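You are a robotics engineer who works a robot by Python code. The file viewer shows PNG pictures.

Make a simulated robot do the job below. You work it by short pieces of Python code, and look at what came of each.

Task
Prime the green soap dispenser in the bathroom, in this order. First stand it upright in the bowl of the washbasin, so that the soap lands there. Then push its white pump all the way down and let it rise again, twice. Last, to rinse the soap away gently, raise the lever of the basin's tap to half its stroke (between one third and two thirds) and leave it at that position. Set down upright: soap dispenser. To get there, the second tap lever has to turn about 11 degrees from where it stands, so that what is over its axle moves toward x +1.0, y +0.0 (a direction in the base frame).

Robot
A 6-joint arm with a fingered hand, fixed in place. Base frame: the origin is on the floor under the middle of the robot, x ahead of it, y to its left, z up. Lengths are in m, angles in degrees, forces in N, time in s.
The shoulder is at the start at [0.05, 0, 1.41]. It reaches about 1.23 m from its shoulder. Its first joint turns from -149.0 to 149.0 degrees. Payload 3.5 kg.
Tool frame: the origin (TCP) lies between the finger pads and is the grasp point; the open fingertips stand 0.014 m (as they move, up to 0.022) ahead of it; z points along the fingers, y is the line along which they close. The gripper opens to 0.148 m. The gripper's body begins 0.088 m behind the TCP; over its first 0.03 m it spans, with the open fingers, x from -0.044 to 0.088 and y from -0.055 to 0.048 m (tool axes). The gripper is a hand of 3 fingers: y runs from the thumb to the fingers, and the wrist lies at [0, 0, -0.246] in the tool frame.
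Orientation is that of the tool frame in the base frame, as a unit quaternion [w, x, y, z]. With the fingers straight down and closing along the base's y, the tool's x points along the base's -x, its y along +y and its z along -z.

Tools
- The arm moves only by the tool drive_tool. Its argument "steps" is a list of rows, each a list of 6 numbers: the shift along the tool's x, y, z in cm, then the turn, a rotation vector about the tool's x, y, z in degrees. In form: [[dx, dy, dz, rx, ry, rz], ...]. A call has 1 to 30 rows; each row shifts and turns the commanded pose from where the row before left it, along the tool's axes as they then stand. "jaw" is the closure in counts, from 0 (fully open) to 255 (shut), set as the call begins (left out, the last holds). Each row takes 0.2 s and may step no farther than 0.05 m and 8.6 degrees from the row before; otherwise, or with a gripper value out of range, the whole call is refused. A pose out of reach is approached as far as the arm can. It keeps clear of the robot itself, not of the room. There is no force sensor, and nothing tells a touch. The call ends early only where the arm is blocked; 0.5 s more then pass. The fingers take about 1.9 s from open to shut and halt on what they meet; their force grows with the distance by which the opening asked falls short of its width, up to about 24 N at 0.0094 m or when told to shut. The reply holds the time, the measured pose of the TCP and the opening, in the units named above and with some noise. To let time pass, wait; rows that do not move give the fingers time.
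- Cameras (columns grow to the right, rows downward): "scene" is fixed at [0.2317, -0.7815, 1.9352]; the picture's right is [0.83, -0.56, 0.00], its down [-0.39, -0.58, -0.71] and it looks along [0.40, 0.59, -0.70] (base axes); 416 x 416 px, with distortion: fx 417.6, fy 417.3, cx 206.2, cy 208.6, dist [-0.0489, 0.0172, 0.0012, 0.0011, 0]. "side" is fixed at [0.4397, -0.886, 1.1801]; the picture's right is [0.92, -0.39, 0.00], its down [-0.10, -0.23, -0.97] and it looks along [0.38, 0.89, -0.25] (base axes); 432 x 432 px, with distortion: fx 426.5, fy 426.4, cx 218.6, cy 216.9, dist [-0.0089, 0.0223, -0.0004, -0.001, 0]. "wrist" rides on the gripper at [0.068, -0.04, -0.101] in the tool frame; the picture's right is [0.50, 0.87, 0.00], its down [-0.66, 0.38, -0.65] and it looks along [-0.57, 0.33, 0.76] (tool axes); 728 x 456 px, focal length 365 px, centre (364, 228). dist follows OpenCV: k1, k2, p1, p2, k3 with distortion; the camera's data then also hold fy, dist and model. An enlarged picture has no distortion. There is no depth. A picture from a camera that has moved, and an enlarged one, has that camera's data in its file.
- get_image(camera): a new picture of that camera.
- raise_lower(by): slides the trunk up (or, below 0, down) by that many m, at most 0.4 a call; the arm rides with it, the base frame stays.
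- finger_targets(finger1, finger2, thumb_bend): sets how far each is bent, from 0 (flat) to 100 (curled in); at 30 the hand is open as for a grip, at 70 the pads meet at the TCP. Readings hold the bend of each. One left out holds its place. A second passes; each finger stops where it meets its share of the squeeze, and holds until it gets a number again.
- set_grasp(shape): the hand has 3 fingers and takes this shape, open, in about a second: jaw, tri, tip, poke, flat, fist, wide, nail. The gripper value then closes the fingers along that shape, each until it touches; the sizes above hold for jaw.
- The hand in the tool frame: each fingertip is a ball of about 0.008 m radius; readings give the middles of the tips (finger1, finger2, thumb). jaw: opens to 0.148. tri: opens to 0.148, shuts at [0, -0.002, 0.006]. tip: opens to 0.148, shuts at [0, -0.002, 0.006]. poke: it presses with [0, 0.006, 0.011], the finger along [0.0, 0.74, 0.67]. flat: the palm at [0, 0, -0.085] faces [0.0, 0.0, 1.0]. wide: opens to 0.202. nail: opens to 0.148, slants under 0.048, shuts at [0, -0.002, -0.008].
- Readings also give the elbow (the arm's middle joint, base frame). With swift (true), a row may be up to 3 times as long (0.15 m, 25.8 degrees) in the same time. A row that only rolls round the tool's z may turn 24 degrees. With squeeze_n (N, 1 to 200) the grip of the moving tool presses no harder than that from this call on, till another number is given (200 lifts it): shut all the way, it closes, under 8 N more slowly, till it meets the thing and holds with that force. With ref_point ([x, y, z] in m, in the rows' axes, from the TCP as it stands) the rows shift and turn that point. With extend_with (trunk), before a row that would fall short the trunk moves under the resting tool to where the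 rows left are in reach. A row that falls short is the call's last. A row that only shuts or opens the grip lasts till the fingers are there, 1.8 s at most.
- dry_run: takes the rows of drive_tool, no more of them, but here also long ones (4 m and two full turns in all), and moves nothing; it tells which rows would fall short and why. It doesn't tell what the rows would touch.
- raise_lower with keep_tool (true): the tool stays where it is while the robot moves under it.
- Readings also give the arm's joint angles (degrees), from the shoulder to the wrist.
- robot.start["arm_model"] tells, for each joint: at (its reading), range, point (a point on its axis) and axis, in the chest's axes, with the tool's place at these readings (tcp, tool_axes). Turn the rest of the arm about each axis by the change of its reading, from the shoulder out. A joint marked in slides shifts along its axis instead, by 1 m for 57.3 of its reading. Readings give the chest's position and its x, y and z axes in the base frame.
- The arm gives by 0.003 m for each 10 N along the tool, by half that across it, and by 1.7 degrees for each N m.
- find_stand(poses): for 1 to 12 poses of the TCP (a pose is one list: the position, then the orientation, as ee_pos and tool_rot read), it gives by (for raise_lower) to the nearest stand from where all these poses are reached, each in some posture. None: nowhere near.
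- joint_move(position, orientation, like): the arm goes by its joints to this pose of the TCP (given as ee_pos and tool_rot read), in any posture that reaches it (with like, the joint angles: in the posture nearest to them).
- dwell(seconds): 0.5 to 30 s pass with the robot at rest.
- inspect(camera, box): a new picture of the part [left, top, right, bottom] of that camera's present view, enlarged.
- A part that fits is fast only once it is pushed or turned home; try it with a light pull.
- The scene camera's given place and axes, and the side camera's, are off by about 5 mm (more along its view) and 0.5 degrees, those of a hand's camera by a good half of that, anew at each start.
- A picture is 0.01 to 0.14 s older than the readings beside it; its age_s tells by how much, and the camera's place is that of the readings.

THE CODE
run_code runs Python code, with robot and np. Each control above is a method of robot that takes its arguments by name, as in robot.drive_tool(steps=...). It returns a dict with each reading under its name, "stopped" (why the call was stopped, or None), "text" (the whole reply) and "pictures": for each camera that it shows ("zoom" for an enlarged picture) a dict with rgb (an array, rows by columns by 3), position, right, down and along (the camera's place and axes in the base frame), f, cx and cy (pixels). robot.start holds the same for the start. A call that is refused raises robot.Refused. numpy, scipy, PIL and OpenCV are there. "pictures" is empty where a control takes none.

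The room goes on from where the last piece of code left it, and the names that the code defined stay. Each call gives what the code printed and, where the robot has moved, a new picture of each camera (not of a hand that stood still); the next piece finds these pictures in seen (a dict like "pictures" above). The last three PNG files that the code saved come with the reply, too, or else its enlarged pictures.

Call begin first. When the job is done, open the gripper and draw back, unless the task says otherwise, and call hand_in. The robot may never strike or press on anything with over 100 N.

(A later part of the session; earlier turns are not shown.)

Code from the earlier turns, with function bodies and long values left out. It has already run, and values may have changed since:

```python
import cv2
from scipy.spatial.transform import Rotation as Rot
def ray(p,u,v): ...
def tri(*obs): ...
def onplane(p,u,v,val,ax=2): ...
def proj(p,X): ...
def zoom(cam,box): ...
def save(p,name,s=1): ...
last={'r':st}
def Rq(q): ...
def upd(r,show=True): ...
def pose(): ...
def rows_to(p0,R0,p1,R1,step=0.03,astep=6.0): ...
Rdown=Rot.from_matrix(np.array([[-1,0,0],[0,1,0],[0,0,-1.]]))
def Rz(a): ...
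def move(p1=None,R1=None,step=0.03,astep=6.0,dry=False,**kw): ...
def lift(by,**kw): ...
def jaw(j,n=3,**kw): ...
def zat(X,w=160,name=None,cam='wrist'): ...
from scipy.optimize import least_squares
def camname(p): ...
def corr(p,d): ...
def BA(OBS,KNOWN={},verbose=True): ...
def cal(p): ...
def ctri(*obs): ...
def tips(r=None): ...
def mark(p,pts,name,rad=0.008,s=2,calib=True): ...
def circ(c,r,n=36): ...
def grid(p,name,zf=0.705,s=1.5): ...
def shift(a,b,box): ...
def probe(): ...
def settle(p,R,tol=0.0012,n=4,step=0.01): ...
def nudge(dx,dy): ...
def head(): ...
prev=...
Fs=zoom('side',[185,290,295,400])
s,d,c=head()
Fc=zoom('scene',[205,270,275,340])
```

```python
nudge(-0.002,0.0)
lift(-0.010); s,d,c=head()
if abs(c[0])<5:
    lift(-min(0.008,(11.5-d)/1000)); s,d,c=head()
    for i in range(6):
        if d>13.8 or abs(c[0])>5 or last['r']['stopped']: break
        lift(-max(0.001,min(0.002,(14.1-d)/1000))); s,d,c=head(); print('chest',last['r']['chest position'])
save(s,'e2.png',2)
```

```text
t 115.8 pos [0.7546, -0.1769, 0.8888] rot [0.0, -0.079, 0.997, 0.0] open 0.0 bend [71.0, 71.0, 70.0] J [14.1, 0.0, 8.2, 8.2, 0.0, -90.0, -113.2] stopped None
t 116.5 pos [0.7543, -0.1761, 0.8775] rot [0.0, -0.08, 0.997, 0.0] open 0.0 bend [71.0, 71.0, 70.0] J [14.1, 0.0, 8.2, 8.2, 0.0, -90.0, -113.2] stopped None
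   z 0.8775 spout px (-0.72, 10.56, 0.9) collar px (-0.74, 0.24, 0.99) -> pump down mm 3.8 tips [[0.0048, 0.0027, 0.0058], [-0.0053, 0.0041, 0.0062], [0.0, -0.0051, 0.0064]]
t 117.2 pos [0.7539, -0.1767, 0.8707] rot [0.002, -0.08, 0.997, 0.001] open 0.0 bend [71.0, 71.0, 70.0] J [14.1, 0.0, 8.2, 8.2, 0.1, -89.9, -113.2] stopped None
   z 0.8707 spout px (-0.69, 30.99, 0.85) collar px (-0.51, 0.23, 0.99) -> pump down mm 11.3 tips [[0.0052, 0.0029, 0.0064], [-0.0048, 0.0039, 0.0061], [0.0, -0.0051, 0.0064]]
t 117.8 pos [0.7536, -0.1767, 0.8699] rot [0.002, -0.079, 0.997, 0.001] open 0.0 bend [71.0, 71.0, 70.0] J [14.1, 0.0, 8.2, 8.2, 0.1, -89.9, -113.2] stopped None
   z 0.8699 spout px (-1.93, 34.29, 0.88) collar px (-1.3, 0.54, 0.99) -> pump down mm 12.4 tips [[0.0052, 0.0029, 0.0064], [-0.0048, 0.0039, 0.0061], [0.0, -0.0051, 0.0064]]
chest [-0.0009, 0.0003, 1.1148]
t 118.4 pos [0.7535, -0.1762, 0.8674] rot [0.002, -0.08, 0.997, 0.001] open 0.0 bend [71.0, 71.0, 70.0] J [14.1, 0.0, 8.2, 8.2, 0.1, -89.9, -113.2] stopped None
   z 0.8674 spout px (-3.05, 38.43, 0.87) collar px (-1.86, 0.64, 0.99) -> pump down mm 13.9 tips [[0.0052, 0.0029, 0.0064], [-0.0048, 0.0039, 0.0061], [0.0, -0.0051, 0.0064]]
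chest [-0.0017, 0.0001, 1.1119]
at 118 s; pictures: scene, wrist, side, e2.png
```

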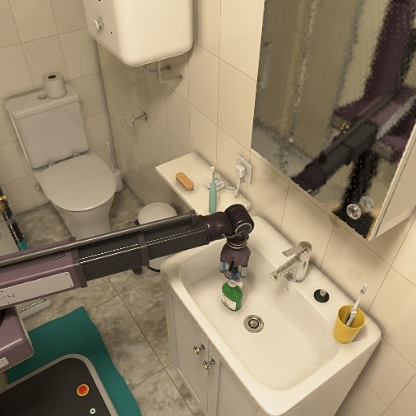

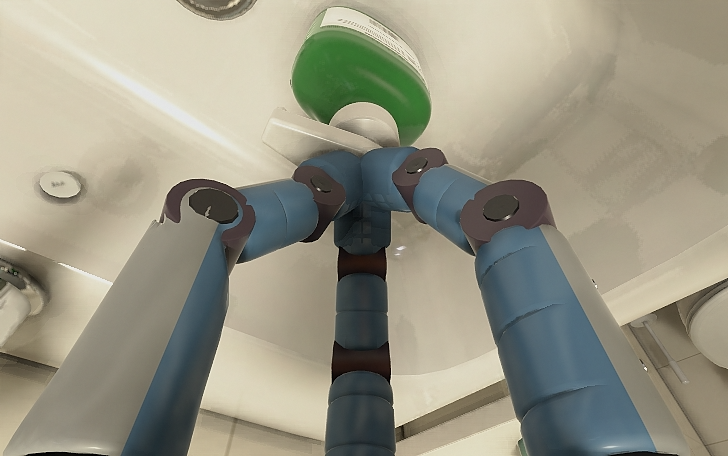

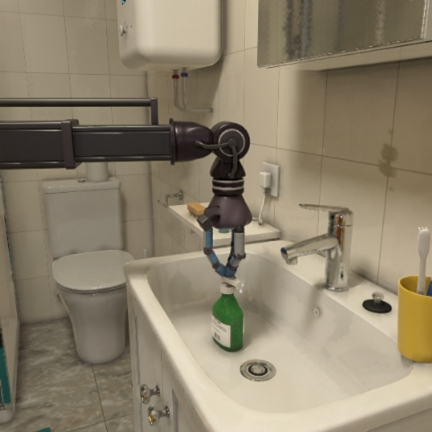

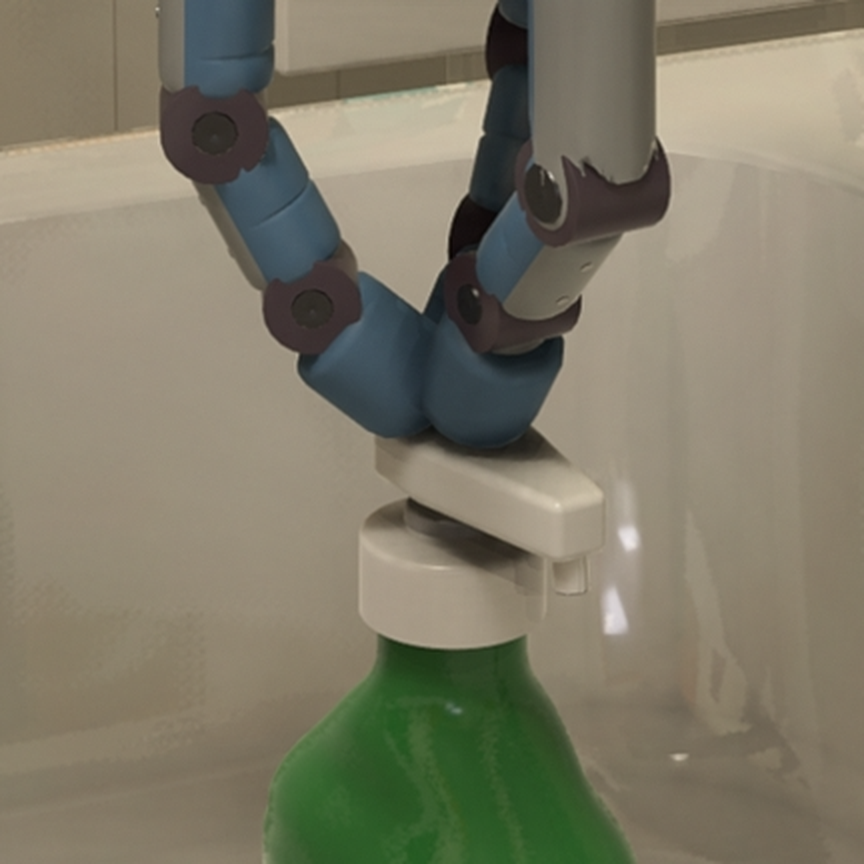

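```python
upd(robot.dwell(seconds=0.5))
lift(0.010)
lift(0.900-pose()[0][2]); upd(robot.dwell(seconds=1.0)); s,d,c=head()
save(s,'e2.png',2)
lift(0.08)
```

```text
t 118.9 pos [0.7536, -0.1762, 0.8674] rot [0.003, -0.08, 0.997, 0.0] open 0.0 bend [71.0, 71.0, 70.0] J [14.1, 0.0, 8.2, 8.2, 0.2, -89.9, -113.2] stopped None
t 119.8 pos [0.7548, -0.1767, 0.8765] rot [0.001, -0.08, 0.997, 0.001] open 0.0 bend [71.0, 71.0, 70.0] J [14.1, 0.0, 8.2, 8.2, 0.1, -89.9, -113.2] stopped None
t 120.7 pos [0.7555, -0.1771, 0.9013] rot [0.0, -0.079, 0.997, 0.0] open 0.0 bend [71.0, 71.0, 70.0] J [14.1, 0.0, 8.2, 8.2, 0.0, -90.0, -113.2] stopped None
t 121.7 pos [0.7555, -0.1771, 0.9008] rot [0.0, -0.079, 0.997, 0.0] open 0.0 bend [71.0, 71.0, 70.0] J [14.1, 0.0, 8.2, 8.2, 0.0, -90.0, -113.2] stopped None
   z 0.9008 spout px (0.06, 0.08, 1.0) collar px (-0.08, 0.19, 1.0) -> pump down mm -0.0 tips [[0.0053, 0.0033, 0.0065], [-0.0049, 0.0038, 0.0057], [0.0, -0.0051, 0.0064]]
t 123.2 pos [0.7545, -0.1768, 0.9801] rot [0.0, -0.079, 0.997, 0.0] open 0.0 bend [71.0, 71.0, 70.0] J [14.1, 0.0, 8.2, 8.2, 0.0, -90.0, -113.1] stopped None
at 123 s; pictures: scene, wrist, side, e2.png
```

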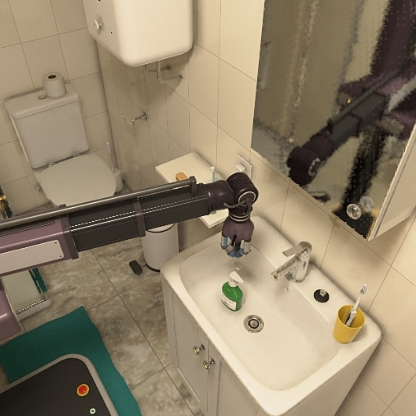

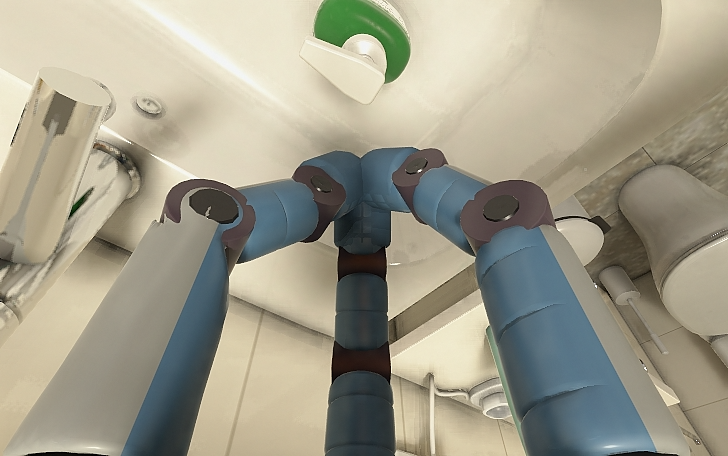

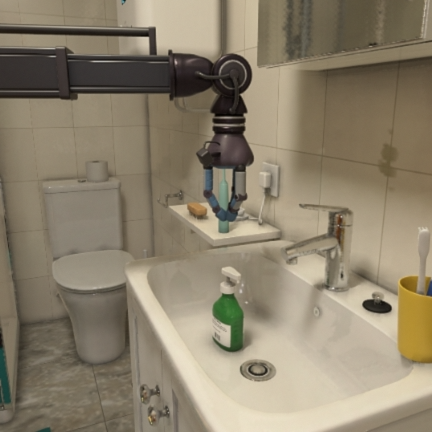

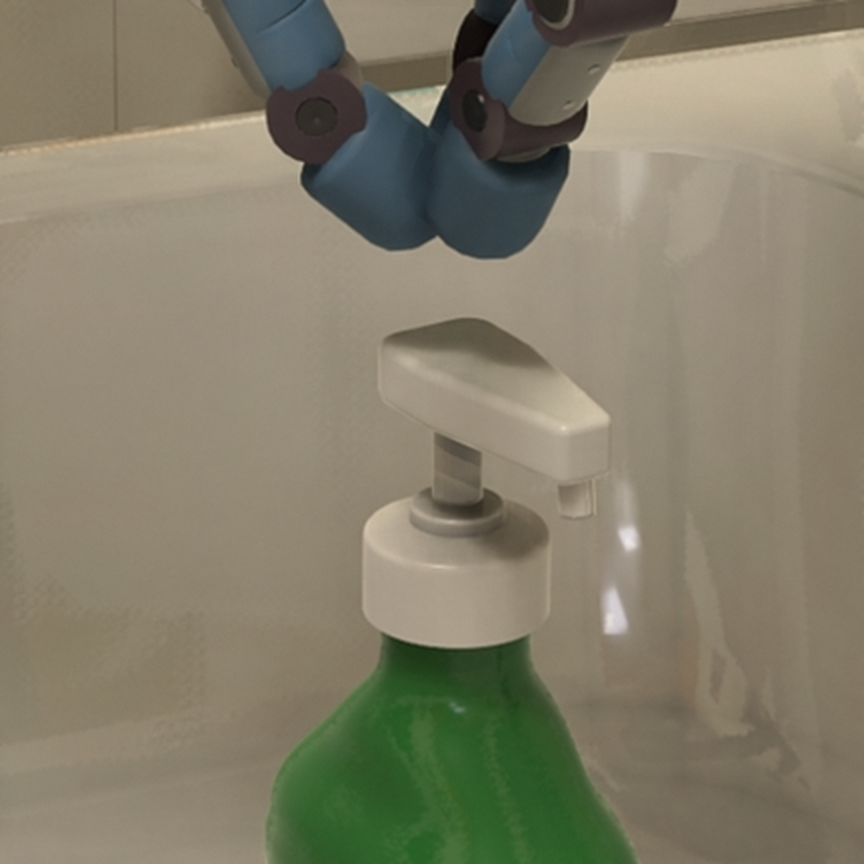

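```python
TB=[290,178,362,250]; TC=[265,225,335,295]
T0=zoom('side',TB);save(T0,'t1.png',2)
T0c=zoom('scene',TC)
def wrist():
    p,R=pose(); return p+R.apply([0,0,-0.246])
def rows_w(wxy,R1,step=0.02,astep=4.0):
    p0,R0=pose(); w0=wrist(); w1=np.array([wxy[0],wxy[1],w0[2]])
    rv=(R0.inv()*R1).as_rotvec()
    n=max(1,int(np.ceil(max(np.linalg.norm(w1-w0)/step,np.degrees(np.linalg.norm(rv))/astep))))
    rows=[];p=p0;R=R0
    for i in range(1,n+1):
        Rn=R0*Rot.from_rotvec(rv*i/n); pn=w0+(w1-w0)*i/n+Rn.apply([0,0,0.246])
        rows.append([float(x) for x in list(R.inv().apply(pn-p)*100)+list(np.degrees(rv/n))]); p,R=pn,Rn
    return rows
t=np.radians(65)
Rt=Rot.from_matrix(np.array([[0,1,0],[np.cos(t),0,np.sin(t)],[np.sin(t),0,-np.cos(t)]]).T)
move([0.66,-0.24,pose()[0][2]],Rz(-90)*Rdown,step=0.02,astep=5)
upd(robot.set_grasp(shape='poke'))
rows=rows_w([0.55,-0.279],Rt);print(len(rows));print(robot.dry_run(steps=rows)['text'])
```

```text
t 127.7 pos [0.6611, -0.2396, 0.9797] rot [0.003, 0.706, 0.708, 0.002] open 0.0 bend [71.0, 71.0, 70.0] J [21.4, 0.0, 6.1, 6.1, -0.1, -89.6, -21.5] stopped None
t 129.3 pos [0.661, -0.2394, 0.9798] rot [0.003, 0.706, 0.708, 0.002] open 0.0 bend [78.0, 78.0, 92.0] J [21.4, 0.0, 6.1, 6.1, 0.0, -89.6, -21.5] stopped None
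17
every row is in reach
fingertips at the last pose, as now bent (base frame): [[0.748, -0.266, 1.143], [0.748, -0.296, 1.143], [0.778, -0.28, 1.122]]
at 129 s; pictures: scene, wrist, side, t1.png
```

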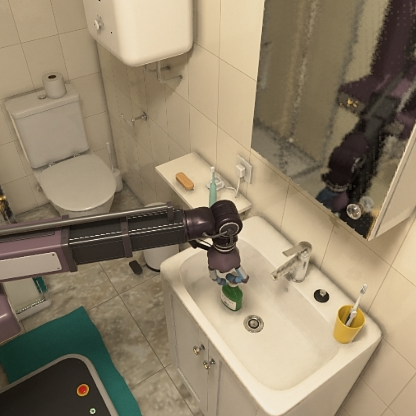

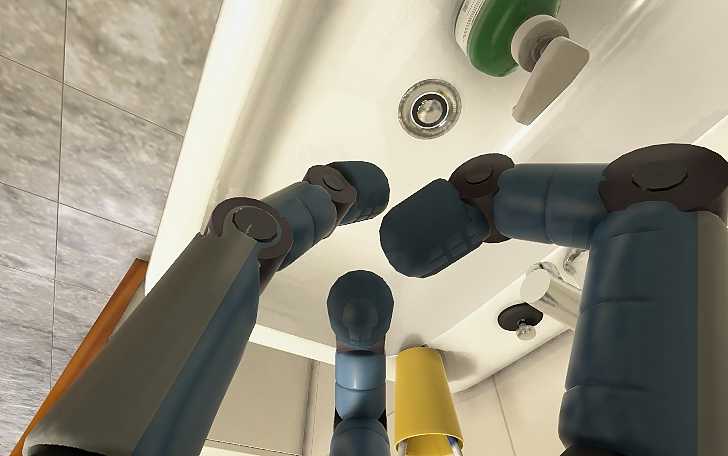

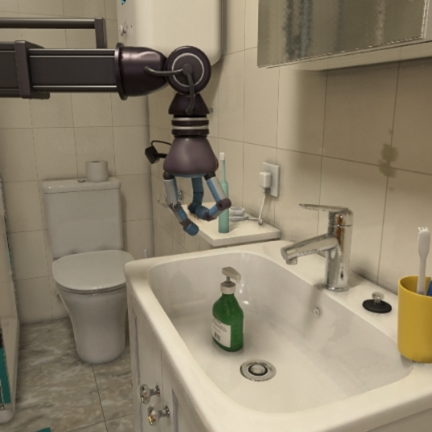

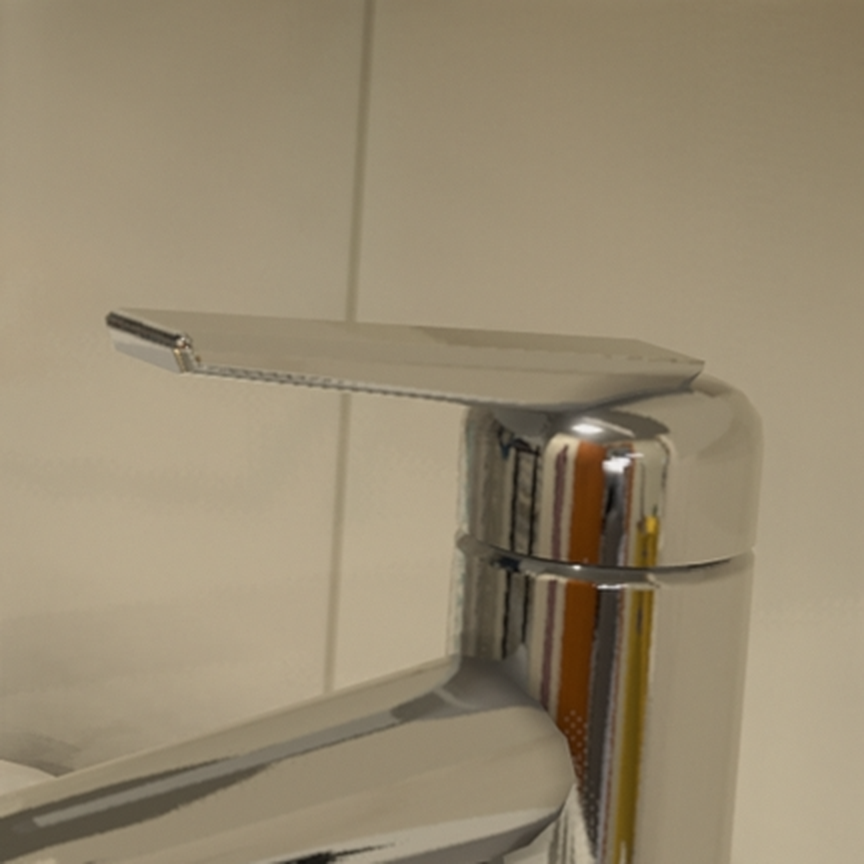

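```python
upd(robot.drive_tool(steps=rows)); upd(robot.dwell(seconds=0.5))
lift(0.985-pose()[0][2])
print(tips())
q=cal(T0)
for n,uv,y in [('tip+',(56,155.5),-0.270),('tip-',(93,168),-0.2884),('back+',(319,170),-0.270),('back-',(352,181),-0.2884),('tipunder-',(91,185),-0.2884),('seam',(303,270),-0.279)]:
    print(n,onplane(q,*uv,y,1))
V=zoom('side',[200,160,370,330]);mark(V,list(tips()),'t1.png',s=2)
```

```text
t 133.3 pos [0.774, -0.2806, 1.1212] rot [0.379, 0.597, 0.597, 0.379] open 0.0 bend [78.0, 78.0, 90.0] J [29.2, 0.0, 3.8, 3.8, 46.1, -37.9, -52.7] stopped None
t 133.8 pos [0.7727, -0.2791, 1.1206] rot [0.38, 0.596, 0.597, 0.38] open 0.0 bend [78.0, 78.0, 90.0] J [29.3, 0.0, 3.8, 3.8, 46.3, -37.8, -53.0] stopped None
t 135.7 pos [0.7729, -0.2801, 0.9856] rot [0.378, 0.597, 0.597, 0.379] open 0.0 bend [78.0, 78.0, 90.0] J [29.2, 0.0, 3.8, 3.8, 46.0, -37.9, -52.7] stopped None
[[ 0.74679436 -0.26354611  1.00765593]
 [ 0.7477929  -0.29544585  1.00804278]
 [ 0.7779219  -0.27959323  0.98312134]]
tip+ [ 0.8494 -0.27    1.0102]
tip- [ 0.8499 -0.2884  1.0103]
back+ [ 0.9458 -0.27    0.9966]
back- [ 0.9433 -0.2884  0.9974]
tipunder- [ 0.8495 -0.2884  1.0053]
seam [ 0.9351 -0.279   0.968 ]
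at 136 s; pictures: scene, wrist, side, t1.png
```

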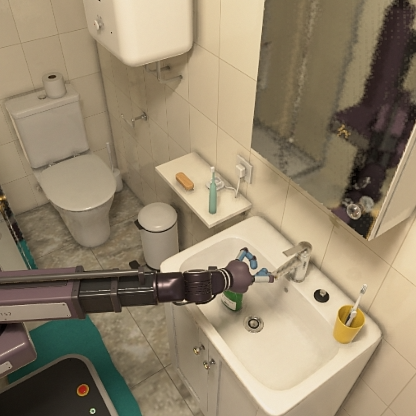

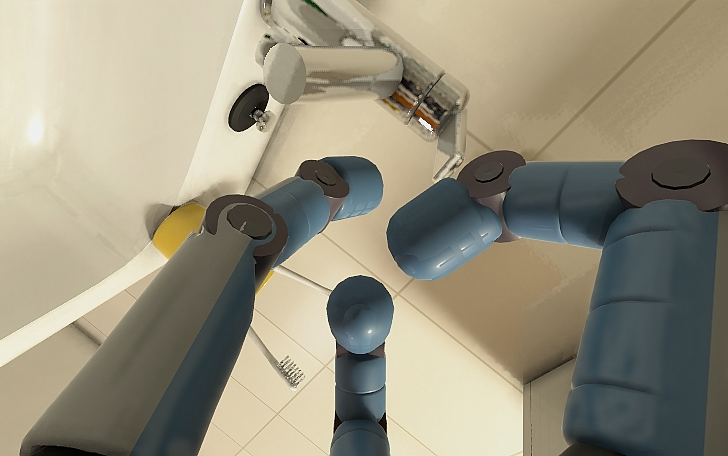

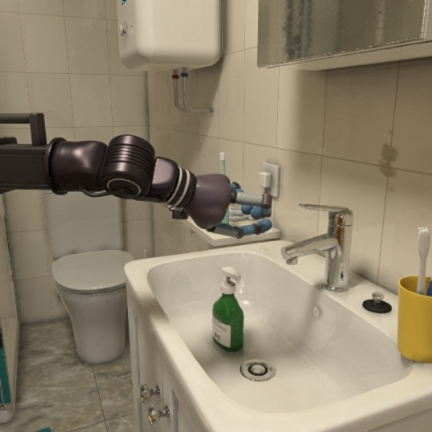

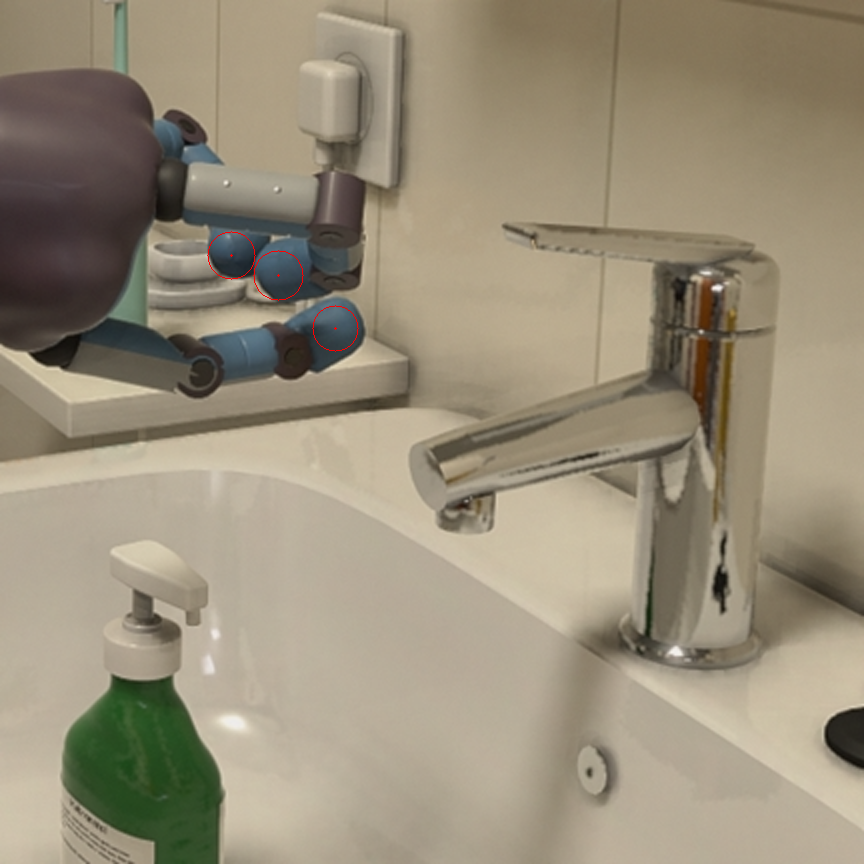

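```python
move([0.83,-0.2797,pose()[0][2]],Rt,step=0.01); upd(robot.dwell(seconds=0.5))
move([0.855,-0.2797,pose()[0][2]],Rt,step=0.006); upd(robot.dwell(seconds=0.5))
print(tips())
V=zoom('side',[262,170,362,270]);mark(V,list(tips()),'t1.png',s=2)
Vc=zoom('scene',[255,225,325,295]);mark(Vc,list(tips()),'t2.png',s=2)
```

```text
t 137.4 pos [0.8313, -0.2798, 0.9852] rot [0.378, 0.597, 0.598, 0.378] open 0.0 bend [78.0, 78.0, 90.0] J [26.6, 0.0, 5.3, 5.3, 43.4, -36.1, -49.5] stopped None
t 137.9 pos [0.8312, -0.2798, 0.9853] rot [0.378, 0.597, 0.598, 0.378] open 0.0 bend [78.0, 78.0, 90.0] J [26.6, 0.0, 5.3, 5.3, 43.5, -36.1, -49.6] stopped None
t 139.2 pos [0.8547, -0.2809, 0.9874] rot [0.382, 0.595, 0.594, 0.383] open 0.0 bend [78.0, 78.0, 90.0] J [25.7, 0.0, 5.9, 5.9, 43.6, -35.1, -49.1] stopped None
t 139.7 pos [0.8547, -0.2809, 0.9874] rot [0.382, 0.595, 0.594, 0.384] open 0.0 bend [78.0, 78.0, 90.0] J [25.7, 0.0, 5.9, 5.9, 43.6, -35.1, -49.1] stopped None
[[ 0.82828372 -0.26437721  1.00910663]
 [ 0.82926276 -0.29627809  1.00944543]
 [ 0.85975761 -0.28039071  0.98499558]]
at 140 s; pictures: scene, wrist, side, t1.png, t2.png
```

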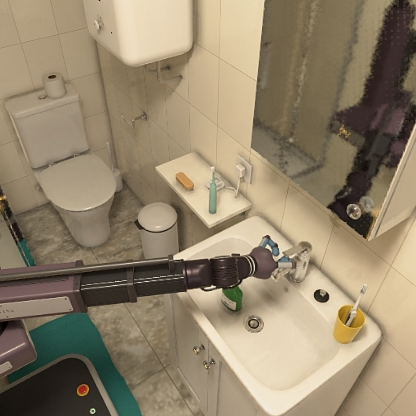

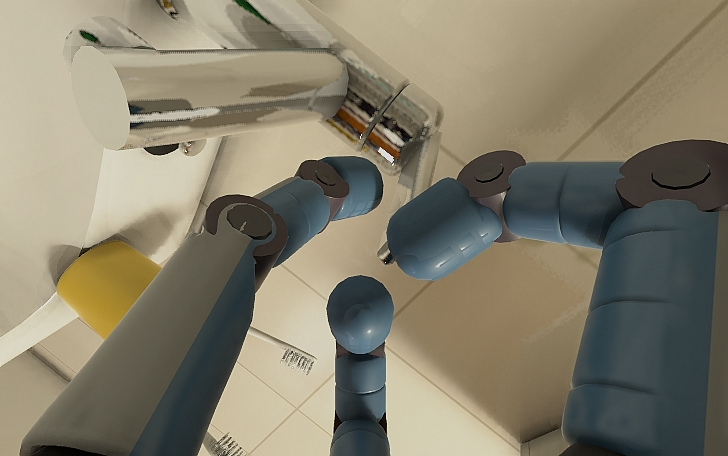

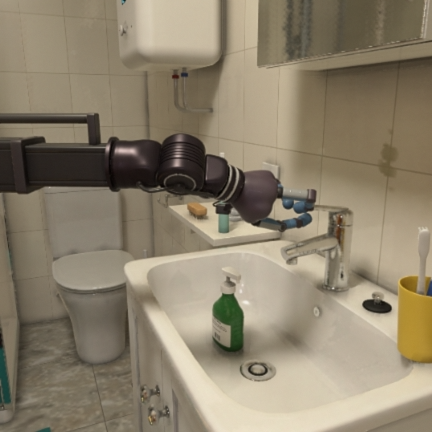

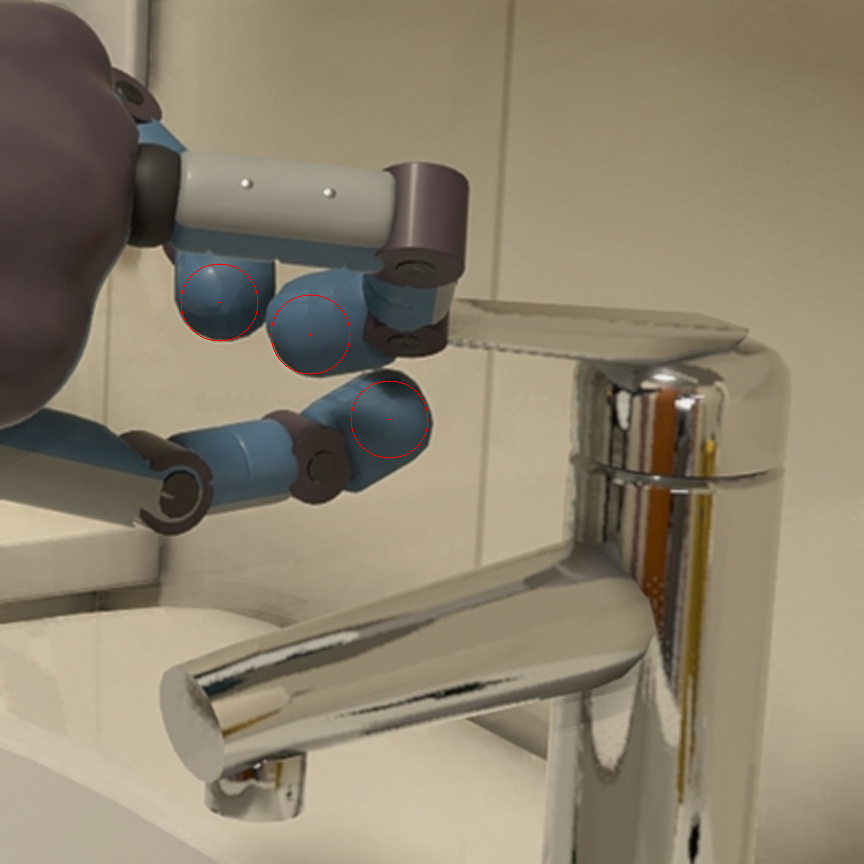

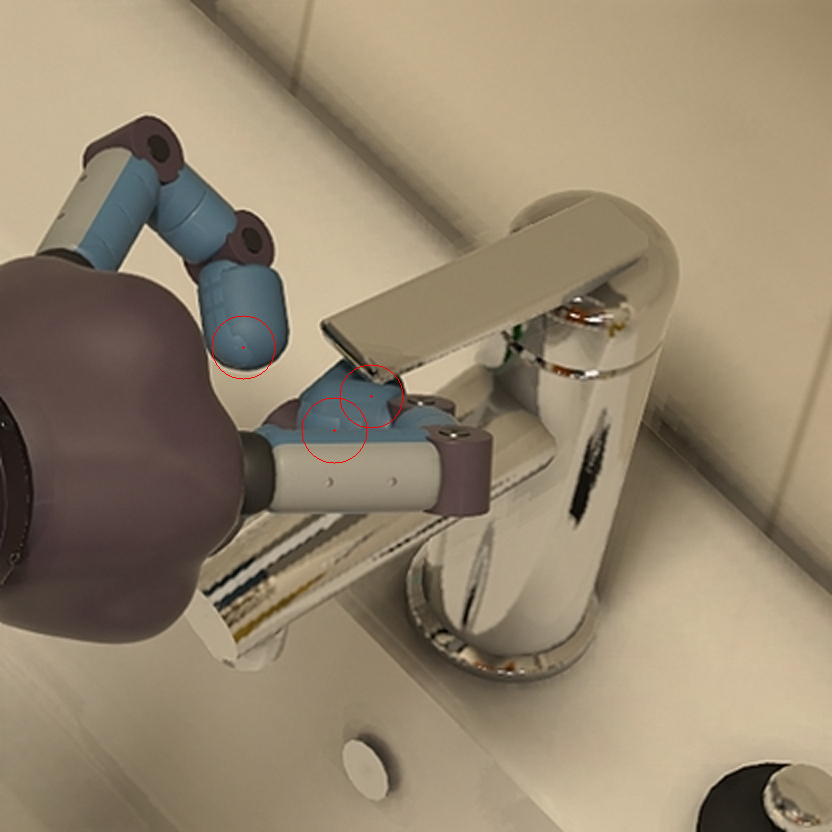

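```python
lift(0.014); print(tips())
V=zoom('side',TB);save(V,'t1.png',2)
Vc=zoom('scene',TC);save(Vc,'t2.png',2)
save(T0c,'t0.png',2)
```

```text
t 140.7 pos [0.8549, -0.2804, 1.0002] rot [0.382, 0.595, 0.593, 0.385] open 0.0 bend [78.0, 78.0, 89.0] J [25.7, 0.0, 5.9, 5.9, 43.8, -34.9, -49.3] stopped None
[[ 0.82844836 -0.26390838  1.02188726]
 [ 0.8294132  -0.29581029  1.02216557]
 [ 0.86060624 -0.28077441  0.99509719]]
at 142 s; pictures: scene, wrist, side, t1.png, t2.png, t0.png
```

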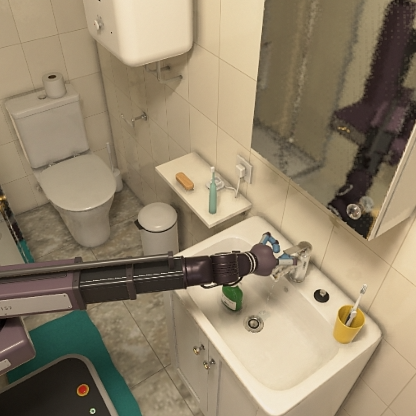

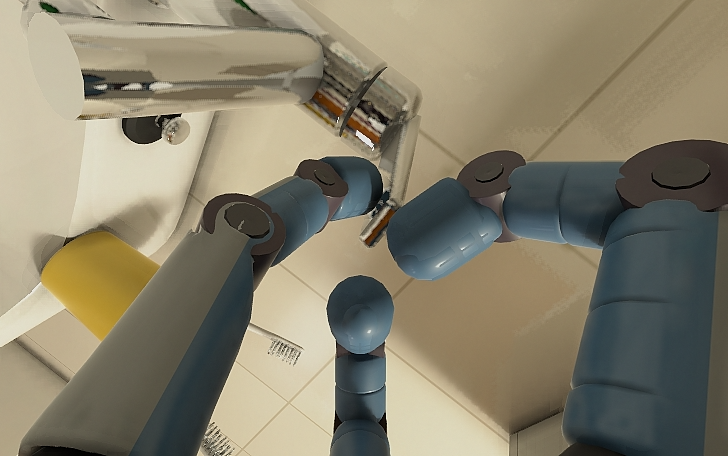

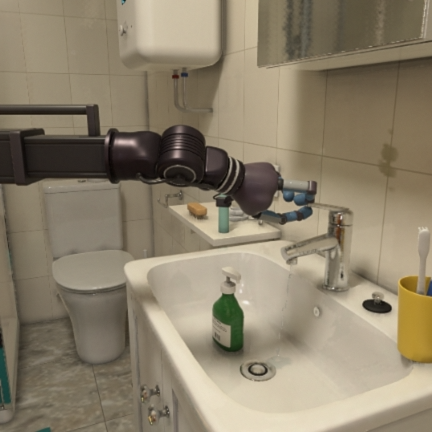

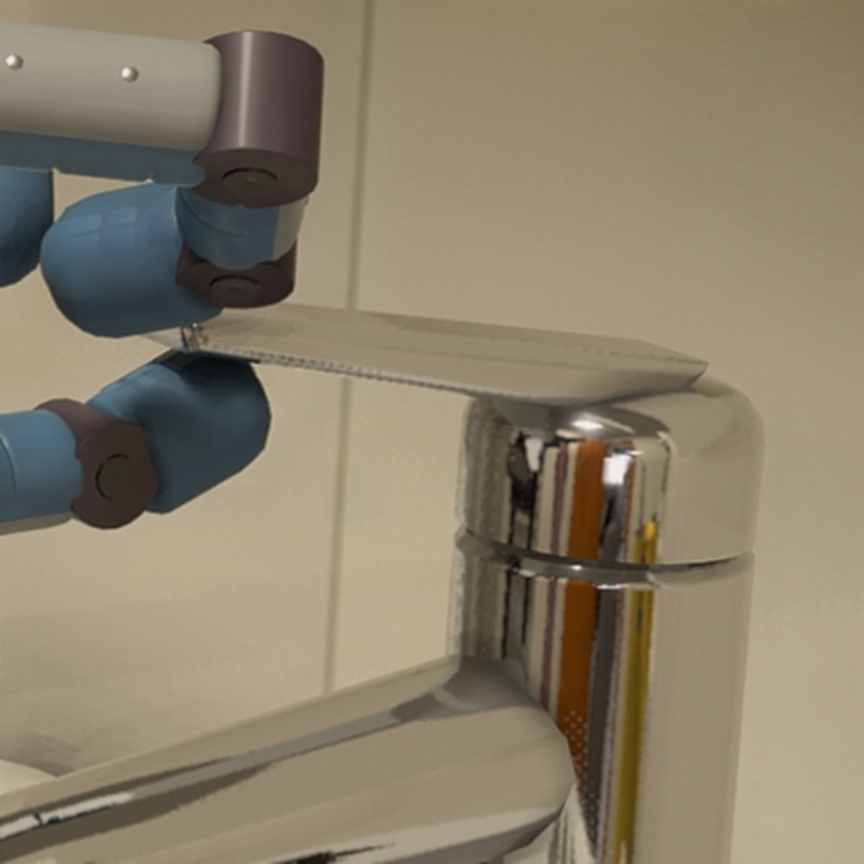

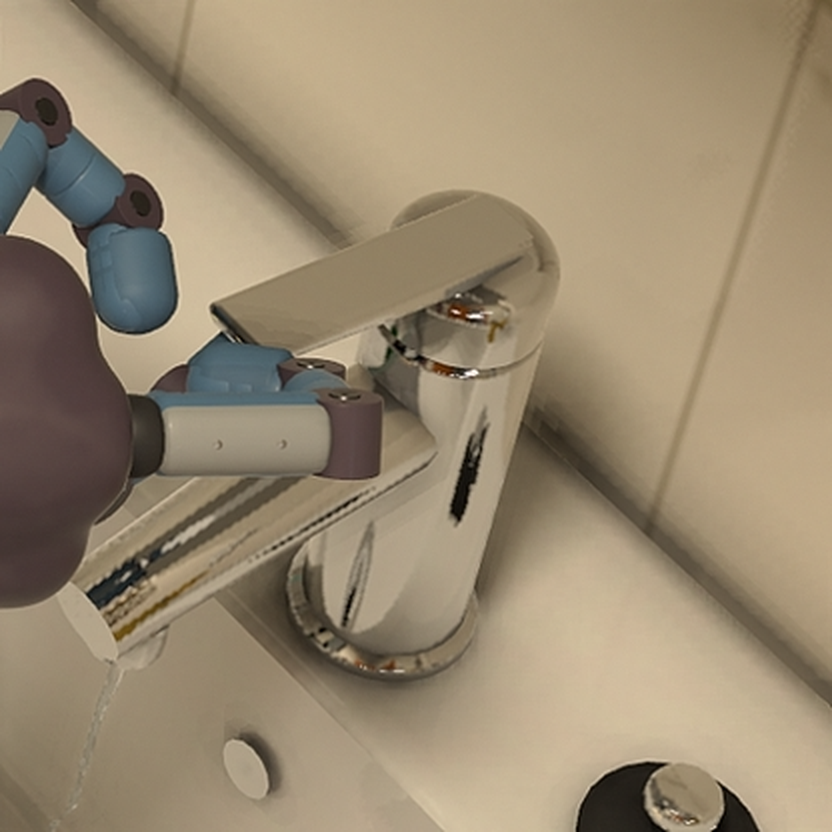

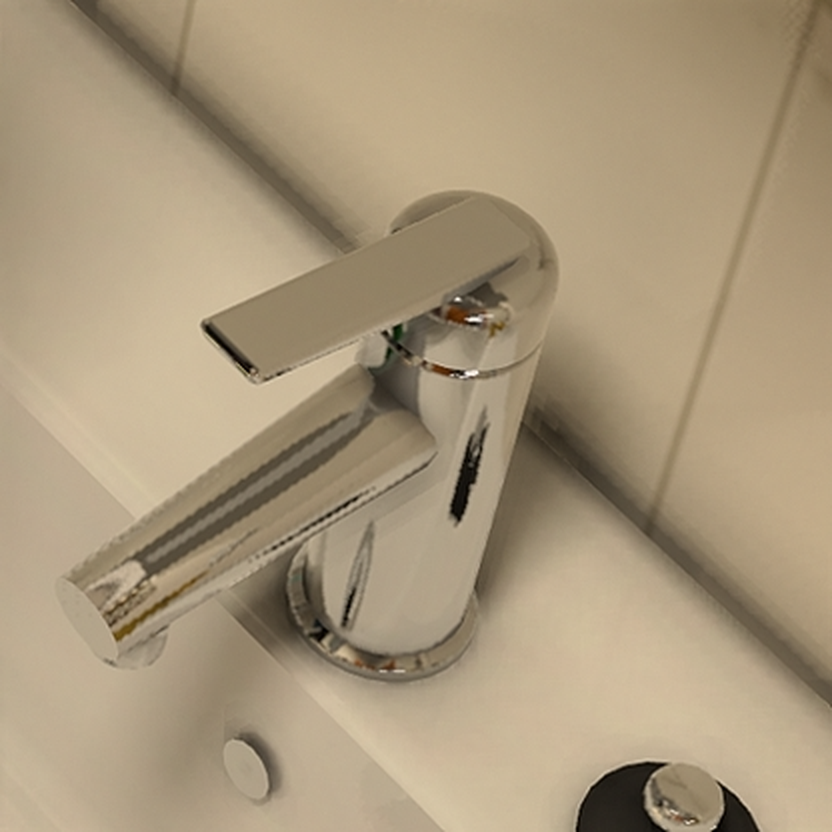

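```python
def P2(p,u,v,y): return onplane(cal(p),(u+.5)/2-.5,(v+.5)/2-.5,y,1)
PIV=np.array([0.935,-0.279,0.982])
def lever(X,a,s,piv=PIV): return piv+(Rz(s)*Rot.from_euler('y',a,degrees=True)).apply(X-piv)
def fitlever(obs,free=False):
    def res(x):
        piv=PIV+(np.array([x[2],0,x[3]])*1e-3)
        r=[(proj(cal(p),lever(P2(p,*uv0,y),x[0],x[1],piv))+.5)*2-.5-np.array(uv1) for p,uv0,uv1,y in obs]
        return np.concatenate(r+[np.array([x[2]/3,x[3]/6])])
    s=least_squares(res,[5,0,0,0],diff_step=1e-3);print('lift %.1f swivel %.1f pivot off'%tuple(s.x[:2]),s.x[2:].round(1),'res',s.fun.round(1));return s.x
fitlever([(T0,(182,371),(186,349),-0.2884),(T0,(704,362),(707,363),-0.2884),(T0c,(203,322),(212,307),-0.270)])
def edge(p,u0,u1,vpred,half=8,y=-0.270):
    g=cv2.GaussianBlur(p['rgb'].astype(np.float32),(0,0),1.0); P=[]
    for u_ in range(u0,u1,4):
        v=int(round(vpred(u_))); col=g[v-half:v+half+1,u_-1:u_+2].mean(1); gr=np.linalg.norm(col[2:]-col[:-2],axis=1)
        k=int(np.argmax(gr)); P.append((u_,v-half+1+k))
    P=np.array(P,float); m,b=np.polyfit(P[:,0],P[:,1],1)
    for _ in range(3):
        ok=np.abs(P[:,1]-m*P[:,0]-b)<1.5; m,b=np.polyfit(P[ok,0],P[ok,1],1)
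    A=onplane(cal(p),u0,m*u0+b,y,1);B=onplane(cal(p),u1,m*u1+b,y,1)
    return round(float(np.degrees(np.arctan2(A[2]-B[2],B[0]-A[0]))),1),int(ok.sum()),len(P)
print('rest slope',edge(T0,70,310,lambda u:155+(u-60)*15/260,4))
print('now slope',edge(V,155,310,lambda u:152+(u-150)*18/170,4))
```

```text
lift 2.2 swivel -0.4 pivot off [ 0.4 -5.7] res [ 1.4 -1.6  0.9  0.7 -4.4  2.3  0.1 -1. ]
rest slope (8.3, 58, 60)
now slope (10.3, 39, 39)
at 142 s; pictures: none, as the robot has not moved
```

```python
lift(0.006); nudge(0.003,0); print(tips())
V=zoom('side',TB);save(V,'t1.png',2)
Vc=zoom('scene',TC);save(Vc,'t2.png',2)
```

```text
t 145.9 pos [0.8551, -0.2801, 1.0051] rot [0.382, 0.596, 0.593, 0.384] open 0.0 bend [78.0, 78.0, 89.0] J [25.7, 0.0, 5.9, 5.9, 43.7, -35.0, -49.2] stopped None
t 146.8 pos [0.8574, -0.2801, 1.006] rot [0.382, 0.595, 0.594, 0.383] open 0.0 bend [78.0, 78.0, 89.0] J [25.6, 0.0, 5.9, 5.9, 43.6, -34.9, -49.1] stopped None
[[ 0.83102221 -0.26353124  1.02771838]
 [ 0.83197729 -0.29543244  1.02809394]
 [ 0.86122135 -0.28019586  1.00305075]]
at 148 s; pictures: scene, wrist, side, t1.png, t2.png
```

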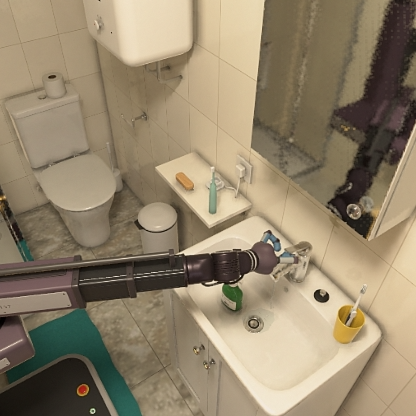

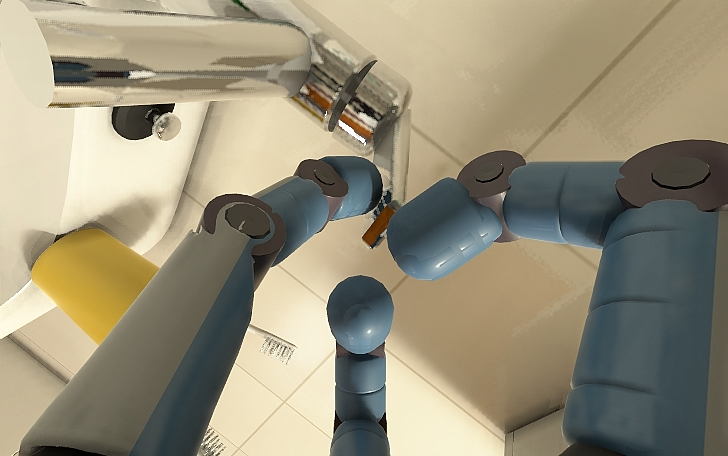

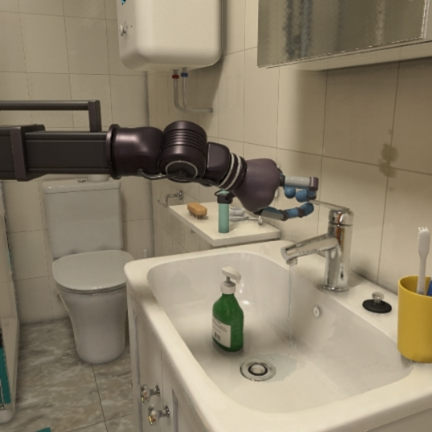

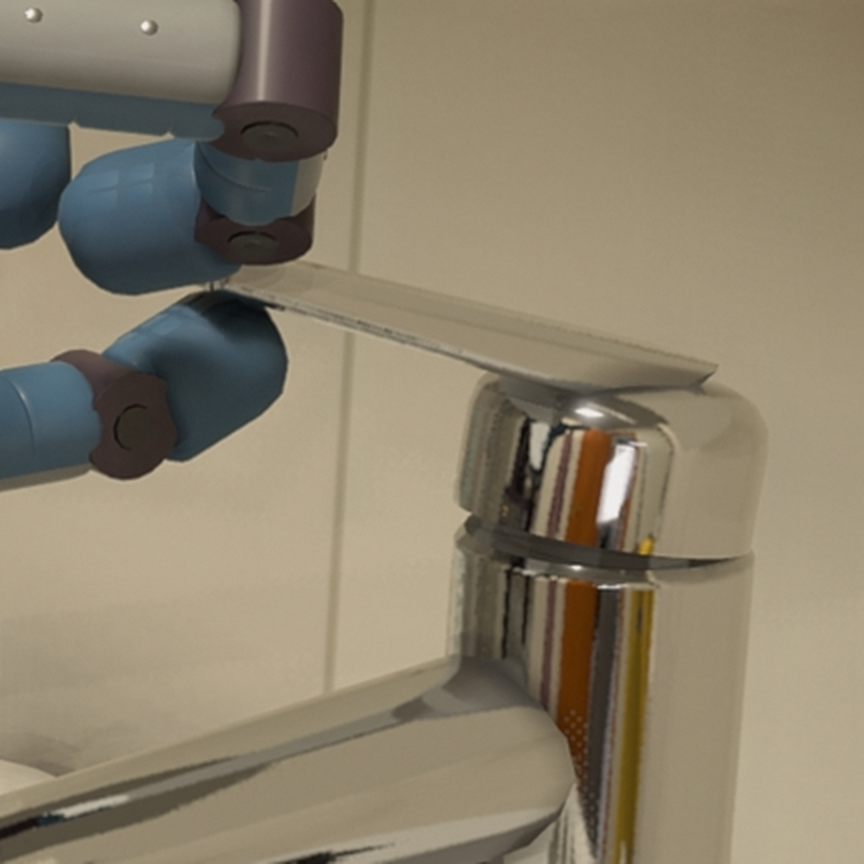

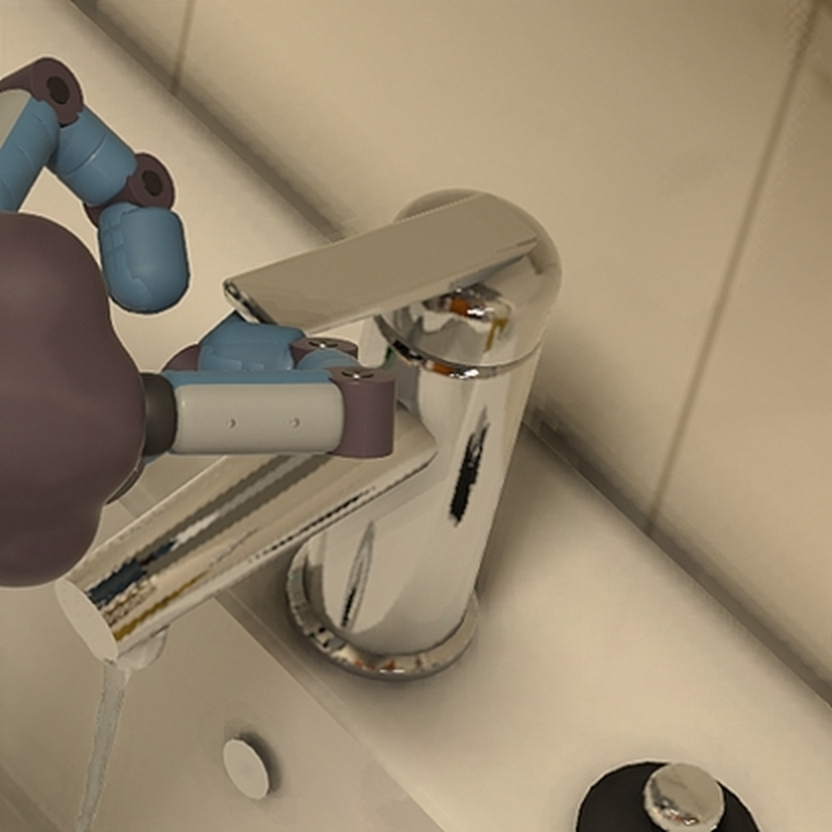

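```python
fitlever([(T0,(182,371),(213,291),-0.2884),(T0,(704,362),(718,366),-0.2884),(T0c,(203,322),(224,284),-0.270)])
print('now slope',edge(V,160,320,lambda u:131+(u-155)*(169-131)/(325-155),4))
```

```text
lift 7.5 swivel 0.1 pivot off [ 2.7 -4.5] res [-0.4  0.6 -0.8  0.1  1.5 -0.8  0.9 -0.8]
now slope (16.4, 39, 40)
at 148 s; pictures: none, as the robot has not moved
```

```python
lift(0.004); print(tips())
V=zoom('side',TB);save(V,'t1.png',2)
Vc=zoom('scene',TC);save(Vc,'t2.png',2)
print('now slope',edge(V,170,320,lambda u:120+(u-160)*(169-120)/(325-160),6))
```

```text
t 152.2 pos [0.858, -0.2797, 1.0111] rot [0.382, 0.596, 0.593, 0.384] open 0.0 bend [78.0, 78.0, 89.0] J [25.6, 0.0, 6.0, 6.0, 43.6, -34.9, -49.1] stopped None
[[ 0.83162313 -0.26314772  1.03283206]
 [ 0.83252632 -0.29505132  1.033122  ]
 [ 0.86290797 -0.28029494  1.00788008]]
now slope (18.2, 37, 38)
at 153 s; pictures: scene, wrist, side, t1.png, t2.png
```

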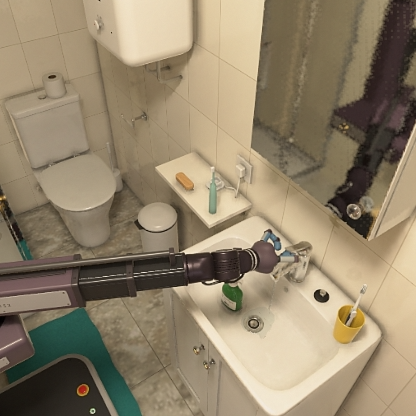

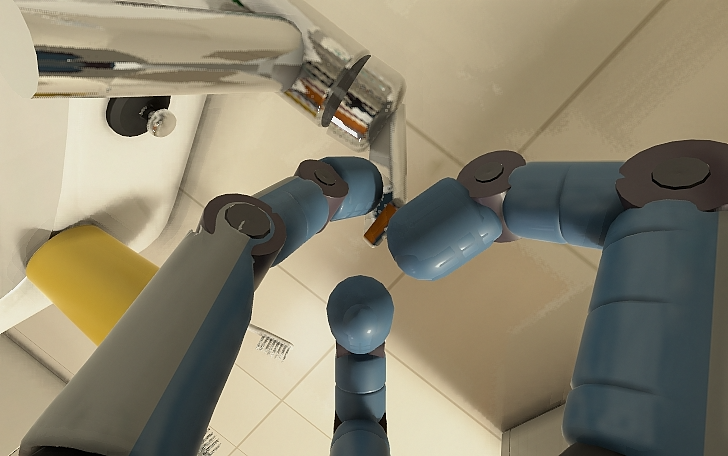

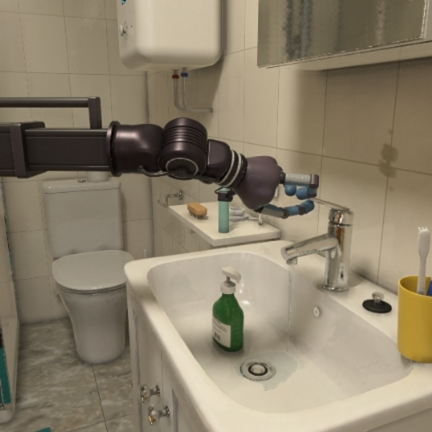

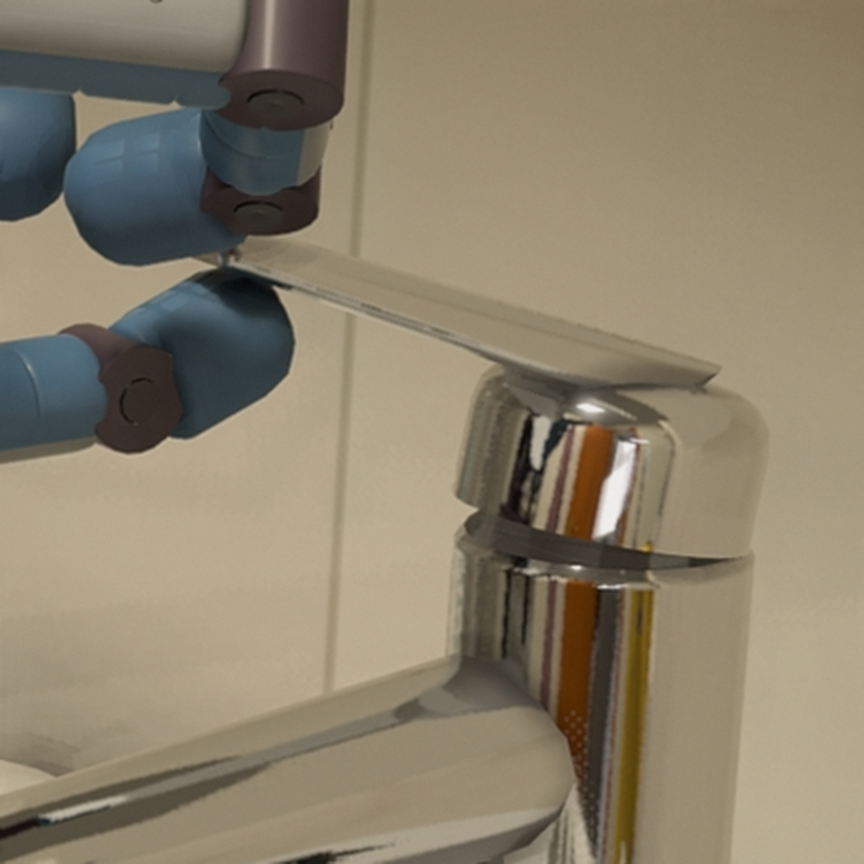

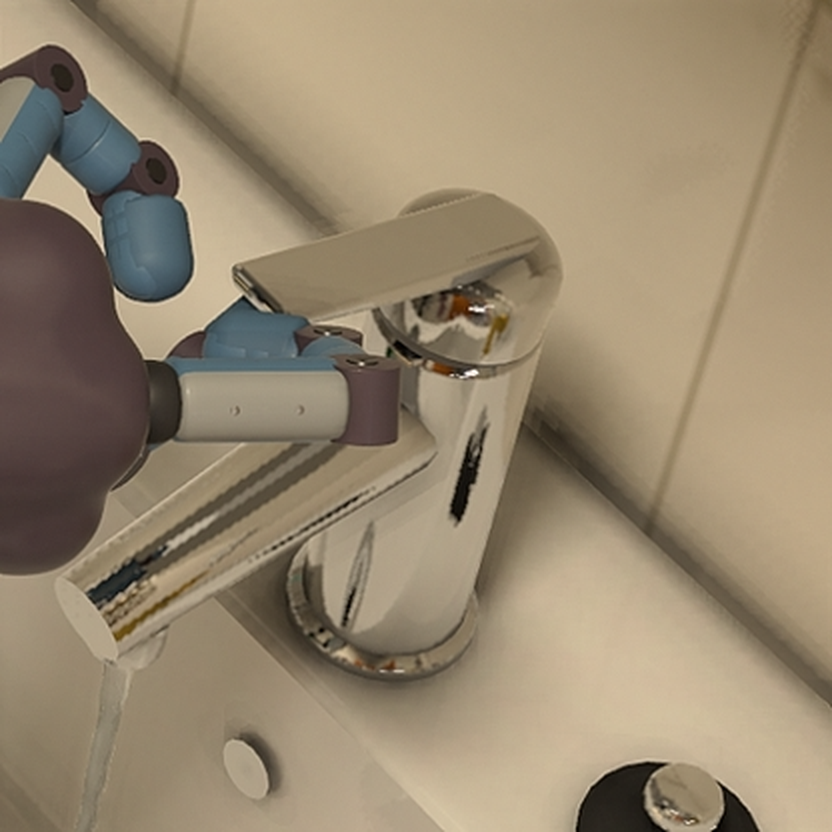

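```python
fitlever([(T0,(182,371),(225,266),-0.2884),(T0,(704,362),(721,368),-0.2884),(T0c,(203,322),(234,268),-0.270)])
lift(0.0015)
V=zoom('side',TB);print('now slope',edge(V,170,320,lambda u:117+(u-160)*(169-117)/(325-160),6))
lift(-0.005)
move([0.76,-0.28,pose()[0][2]],Rt,step=0.01); upd(robot.dwell(seconds=2))
V=zoom('side',TB);save(V,'t1.png',2)
Vc=zoom('scene',TC);save(Vc,'t2.png',2)
print('now slope',edge(V,110,320,lambda u:117+(u-160)*(169-117)/(325-160),6))
```

```text
lift 10.1 swivel 0.0 pivot off [ 2.3 -4.9] res [-0.5 -0.7  0.8  0.5 -0.   1.2  0.8 -0.8]
t 157.5 pos [0.8578, -0.2789, 1.0135] rot [0.381, 0.596, 0.595, 0.383] open 0.0 bend [78.0, 78.0, 90.0] J [25.6, 0.0, 6.0, 6.0, 43.4, -35.0, -48.9] stopped None
now slope (19.4, 37, 38)
t 158.5 pos [0.8579, -0.2796, 1.0074] rot [0.381, 0.596, 0.594, 0.383] open 0.0 bend [78.0, 78.0, 90.0] J [25.6, 0.0, 6.0, 6.0, 43.5, -35.0, -49.0] stopped None
t 161.2 pos [0.7608, -0.2797, 1.0062] rot [0.382, 0.594, 0.597, 0.38] open 0.0 bend [78.0, 78.0, 90.0] J [29.8, 0.0, 3.5, 3.5, 47.1, -38.0, -54.0] stopped None
t 163.3 pos [0.7608, -0.2798, 1.0062] rot [0.383, 0.595, 0.596, 0.38] open 0.0 bend [78.0, 78.0, 90.0] J [29.8, 0.0, 3.5, 3.5, 47.1, -38.0, -54.0] stopped None
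now slope (19.5, 51, 53)
at 164 s; pictures: scene, wrist, side, t1.png, t2.png
```

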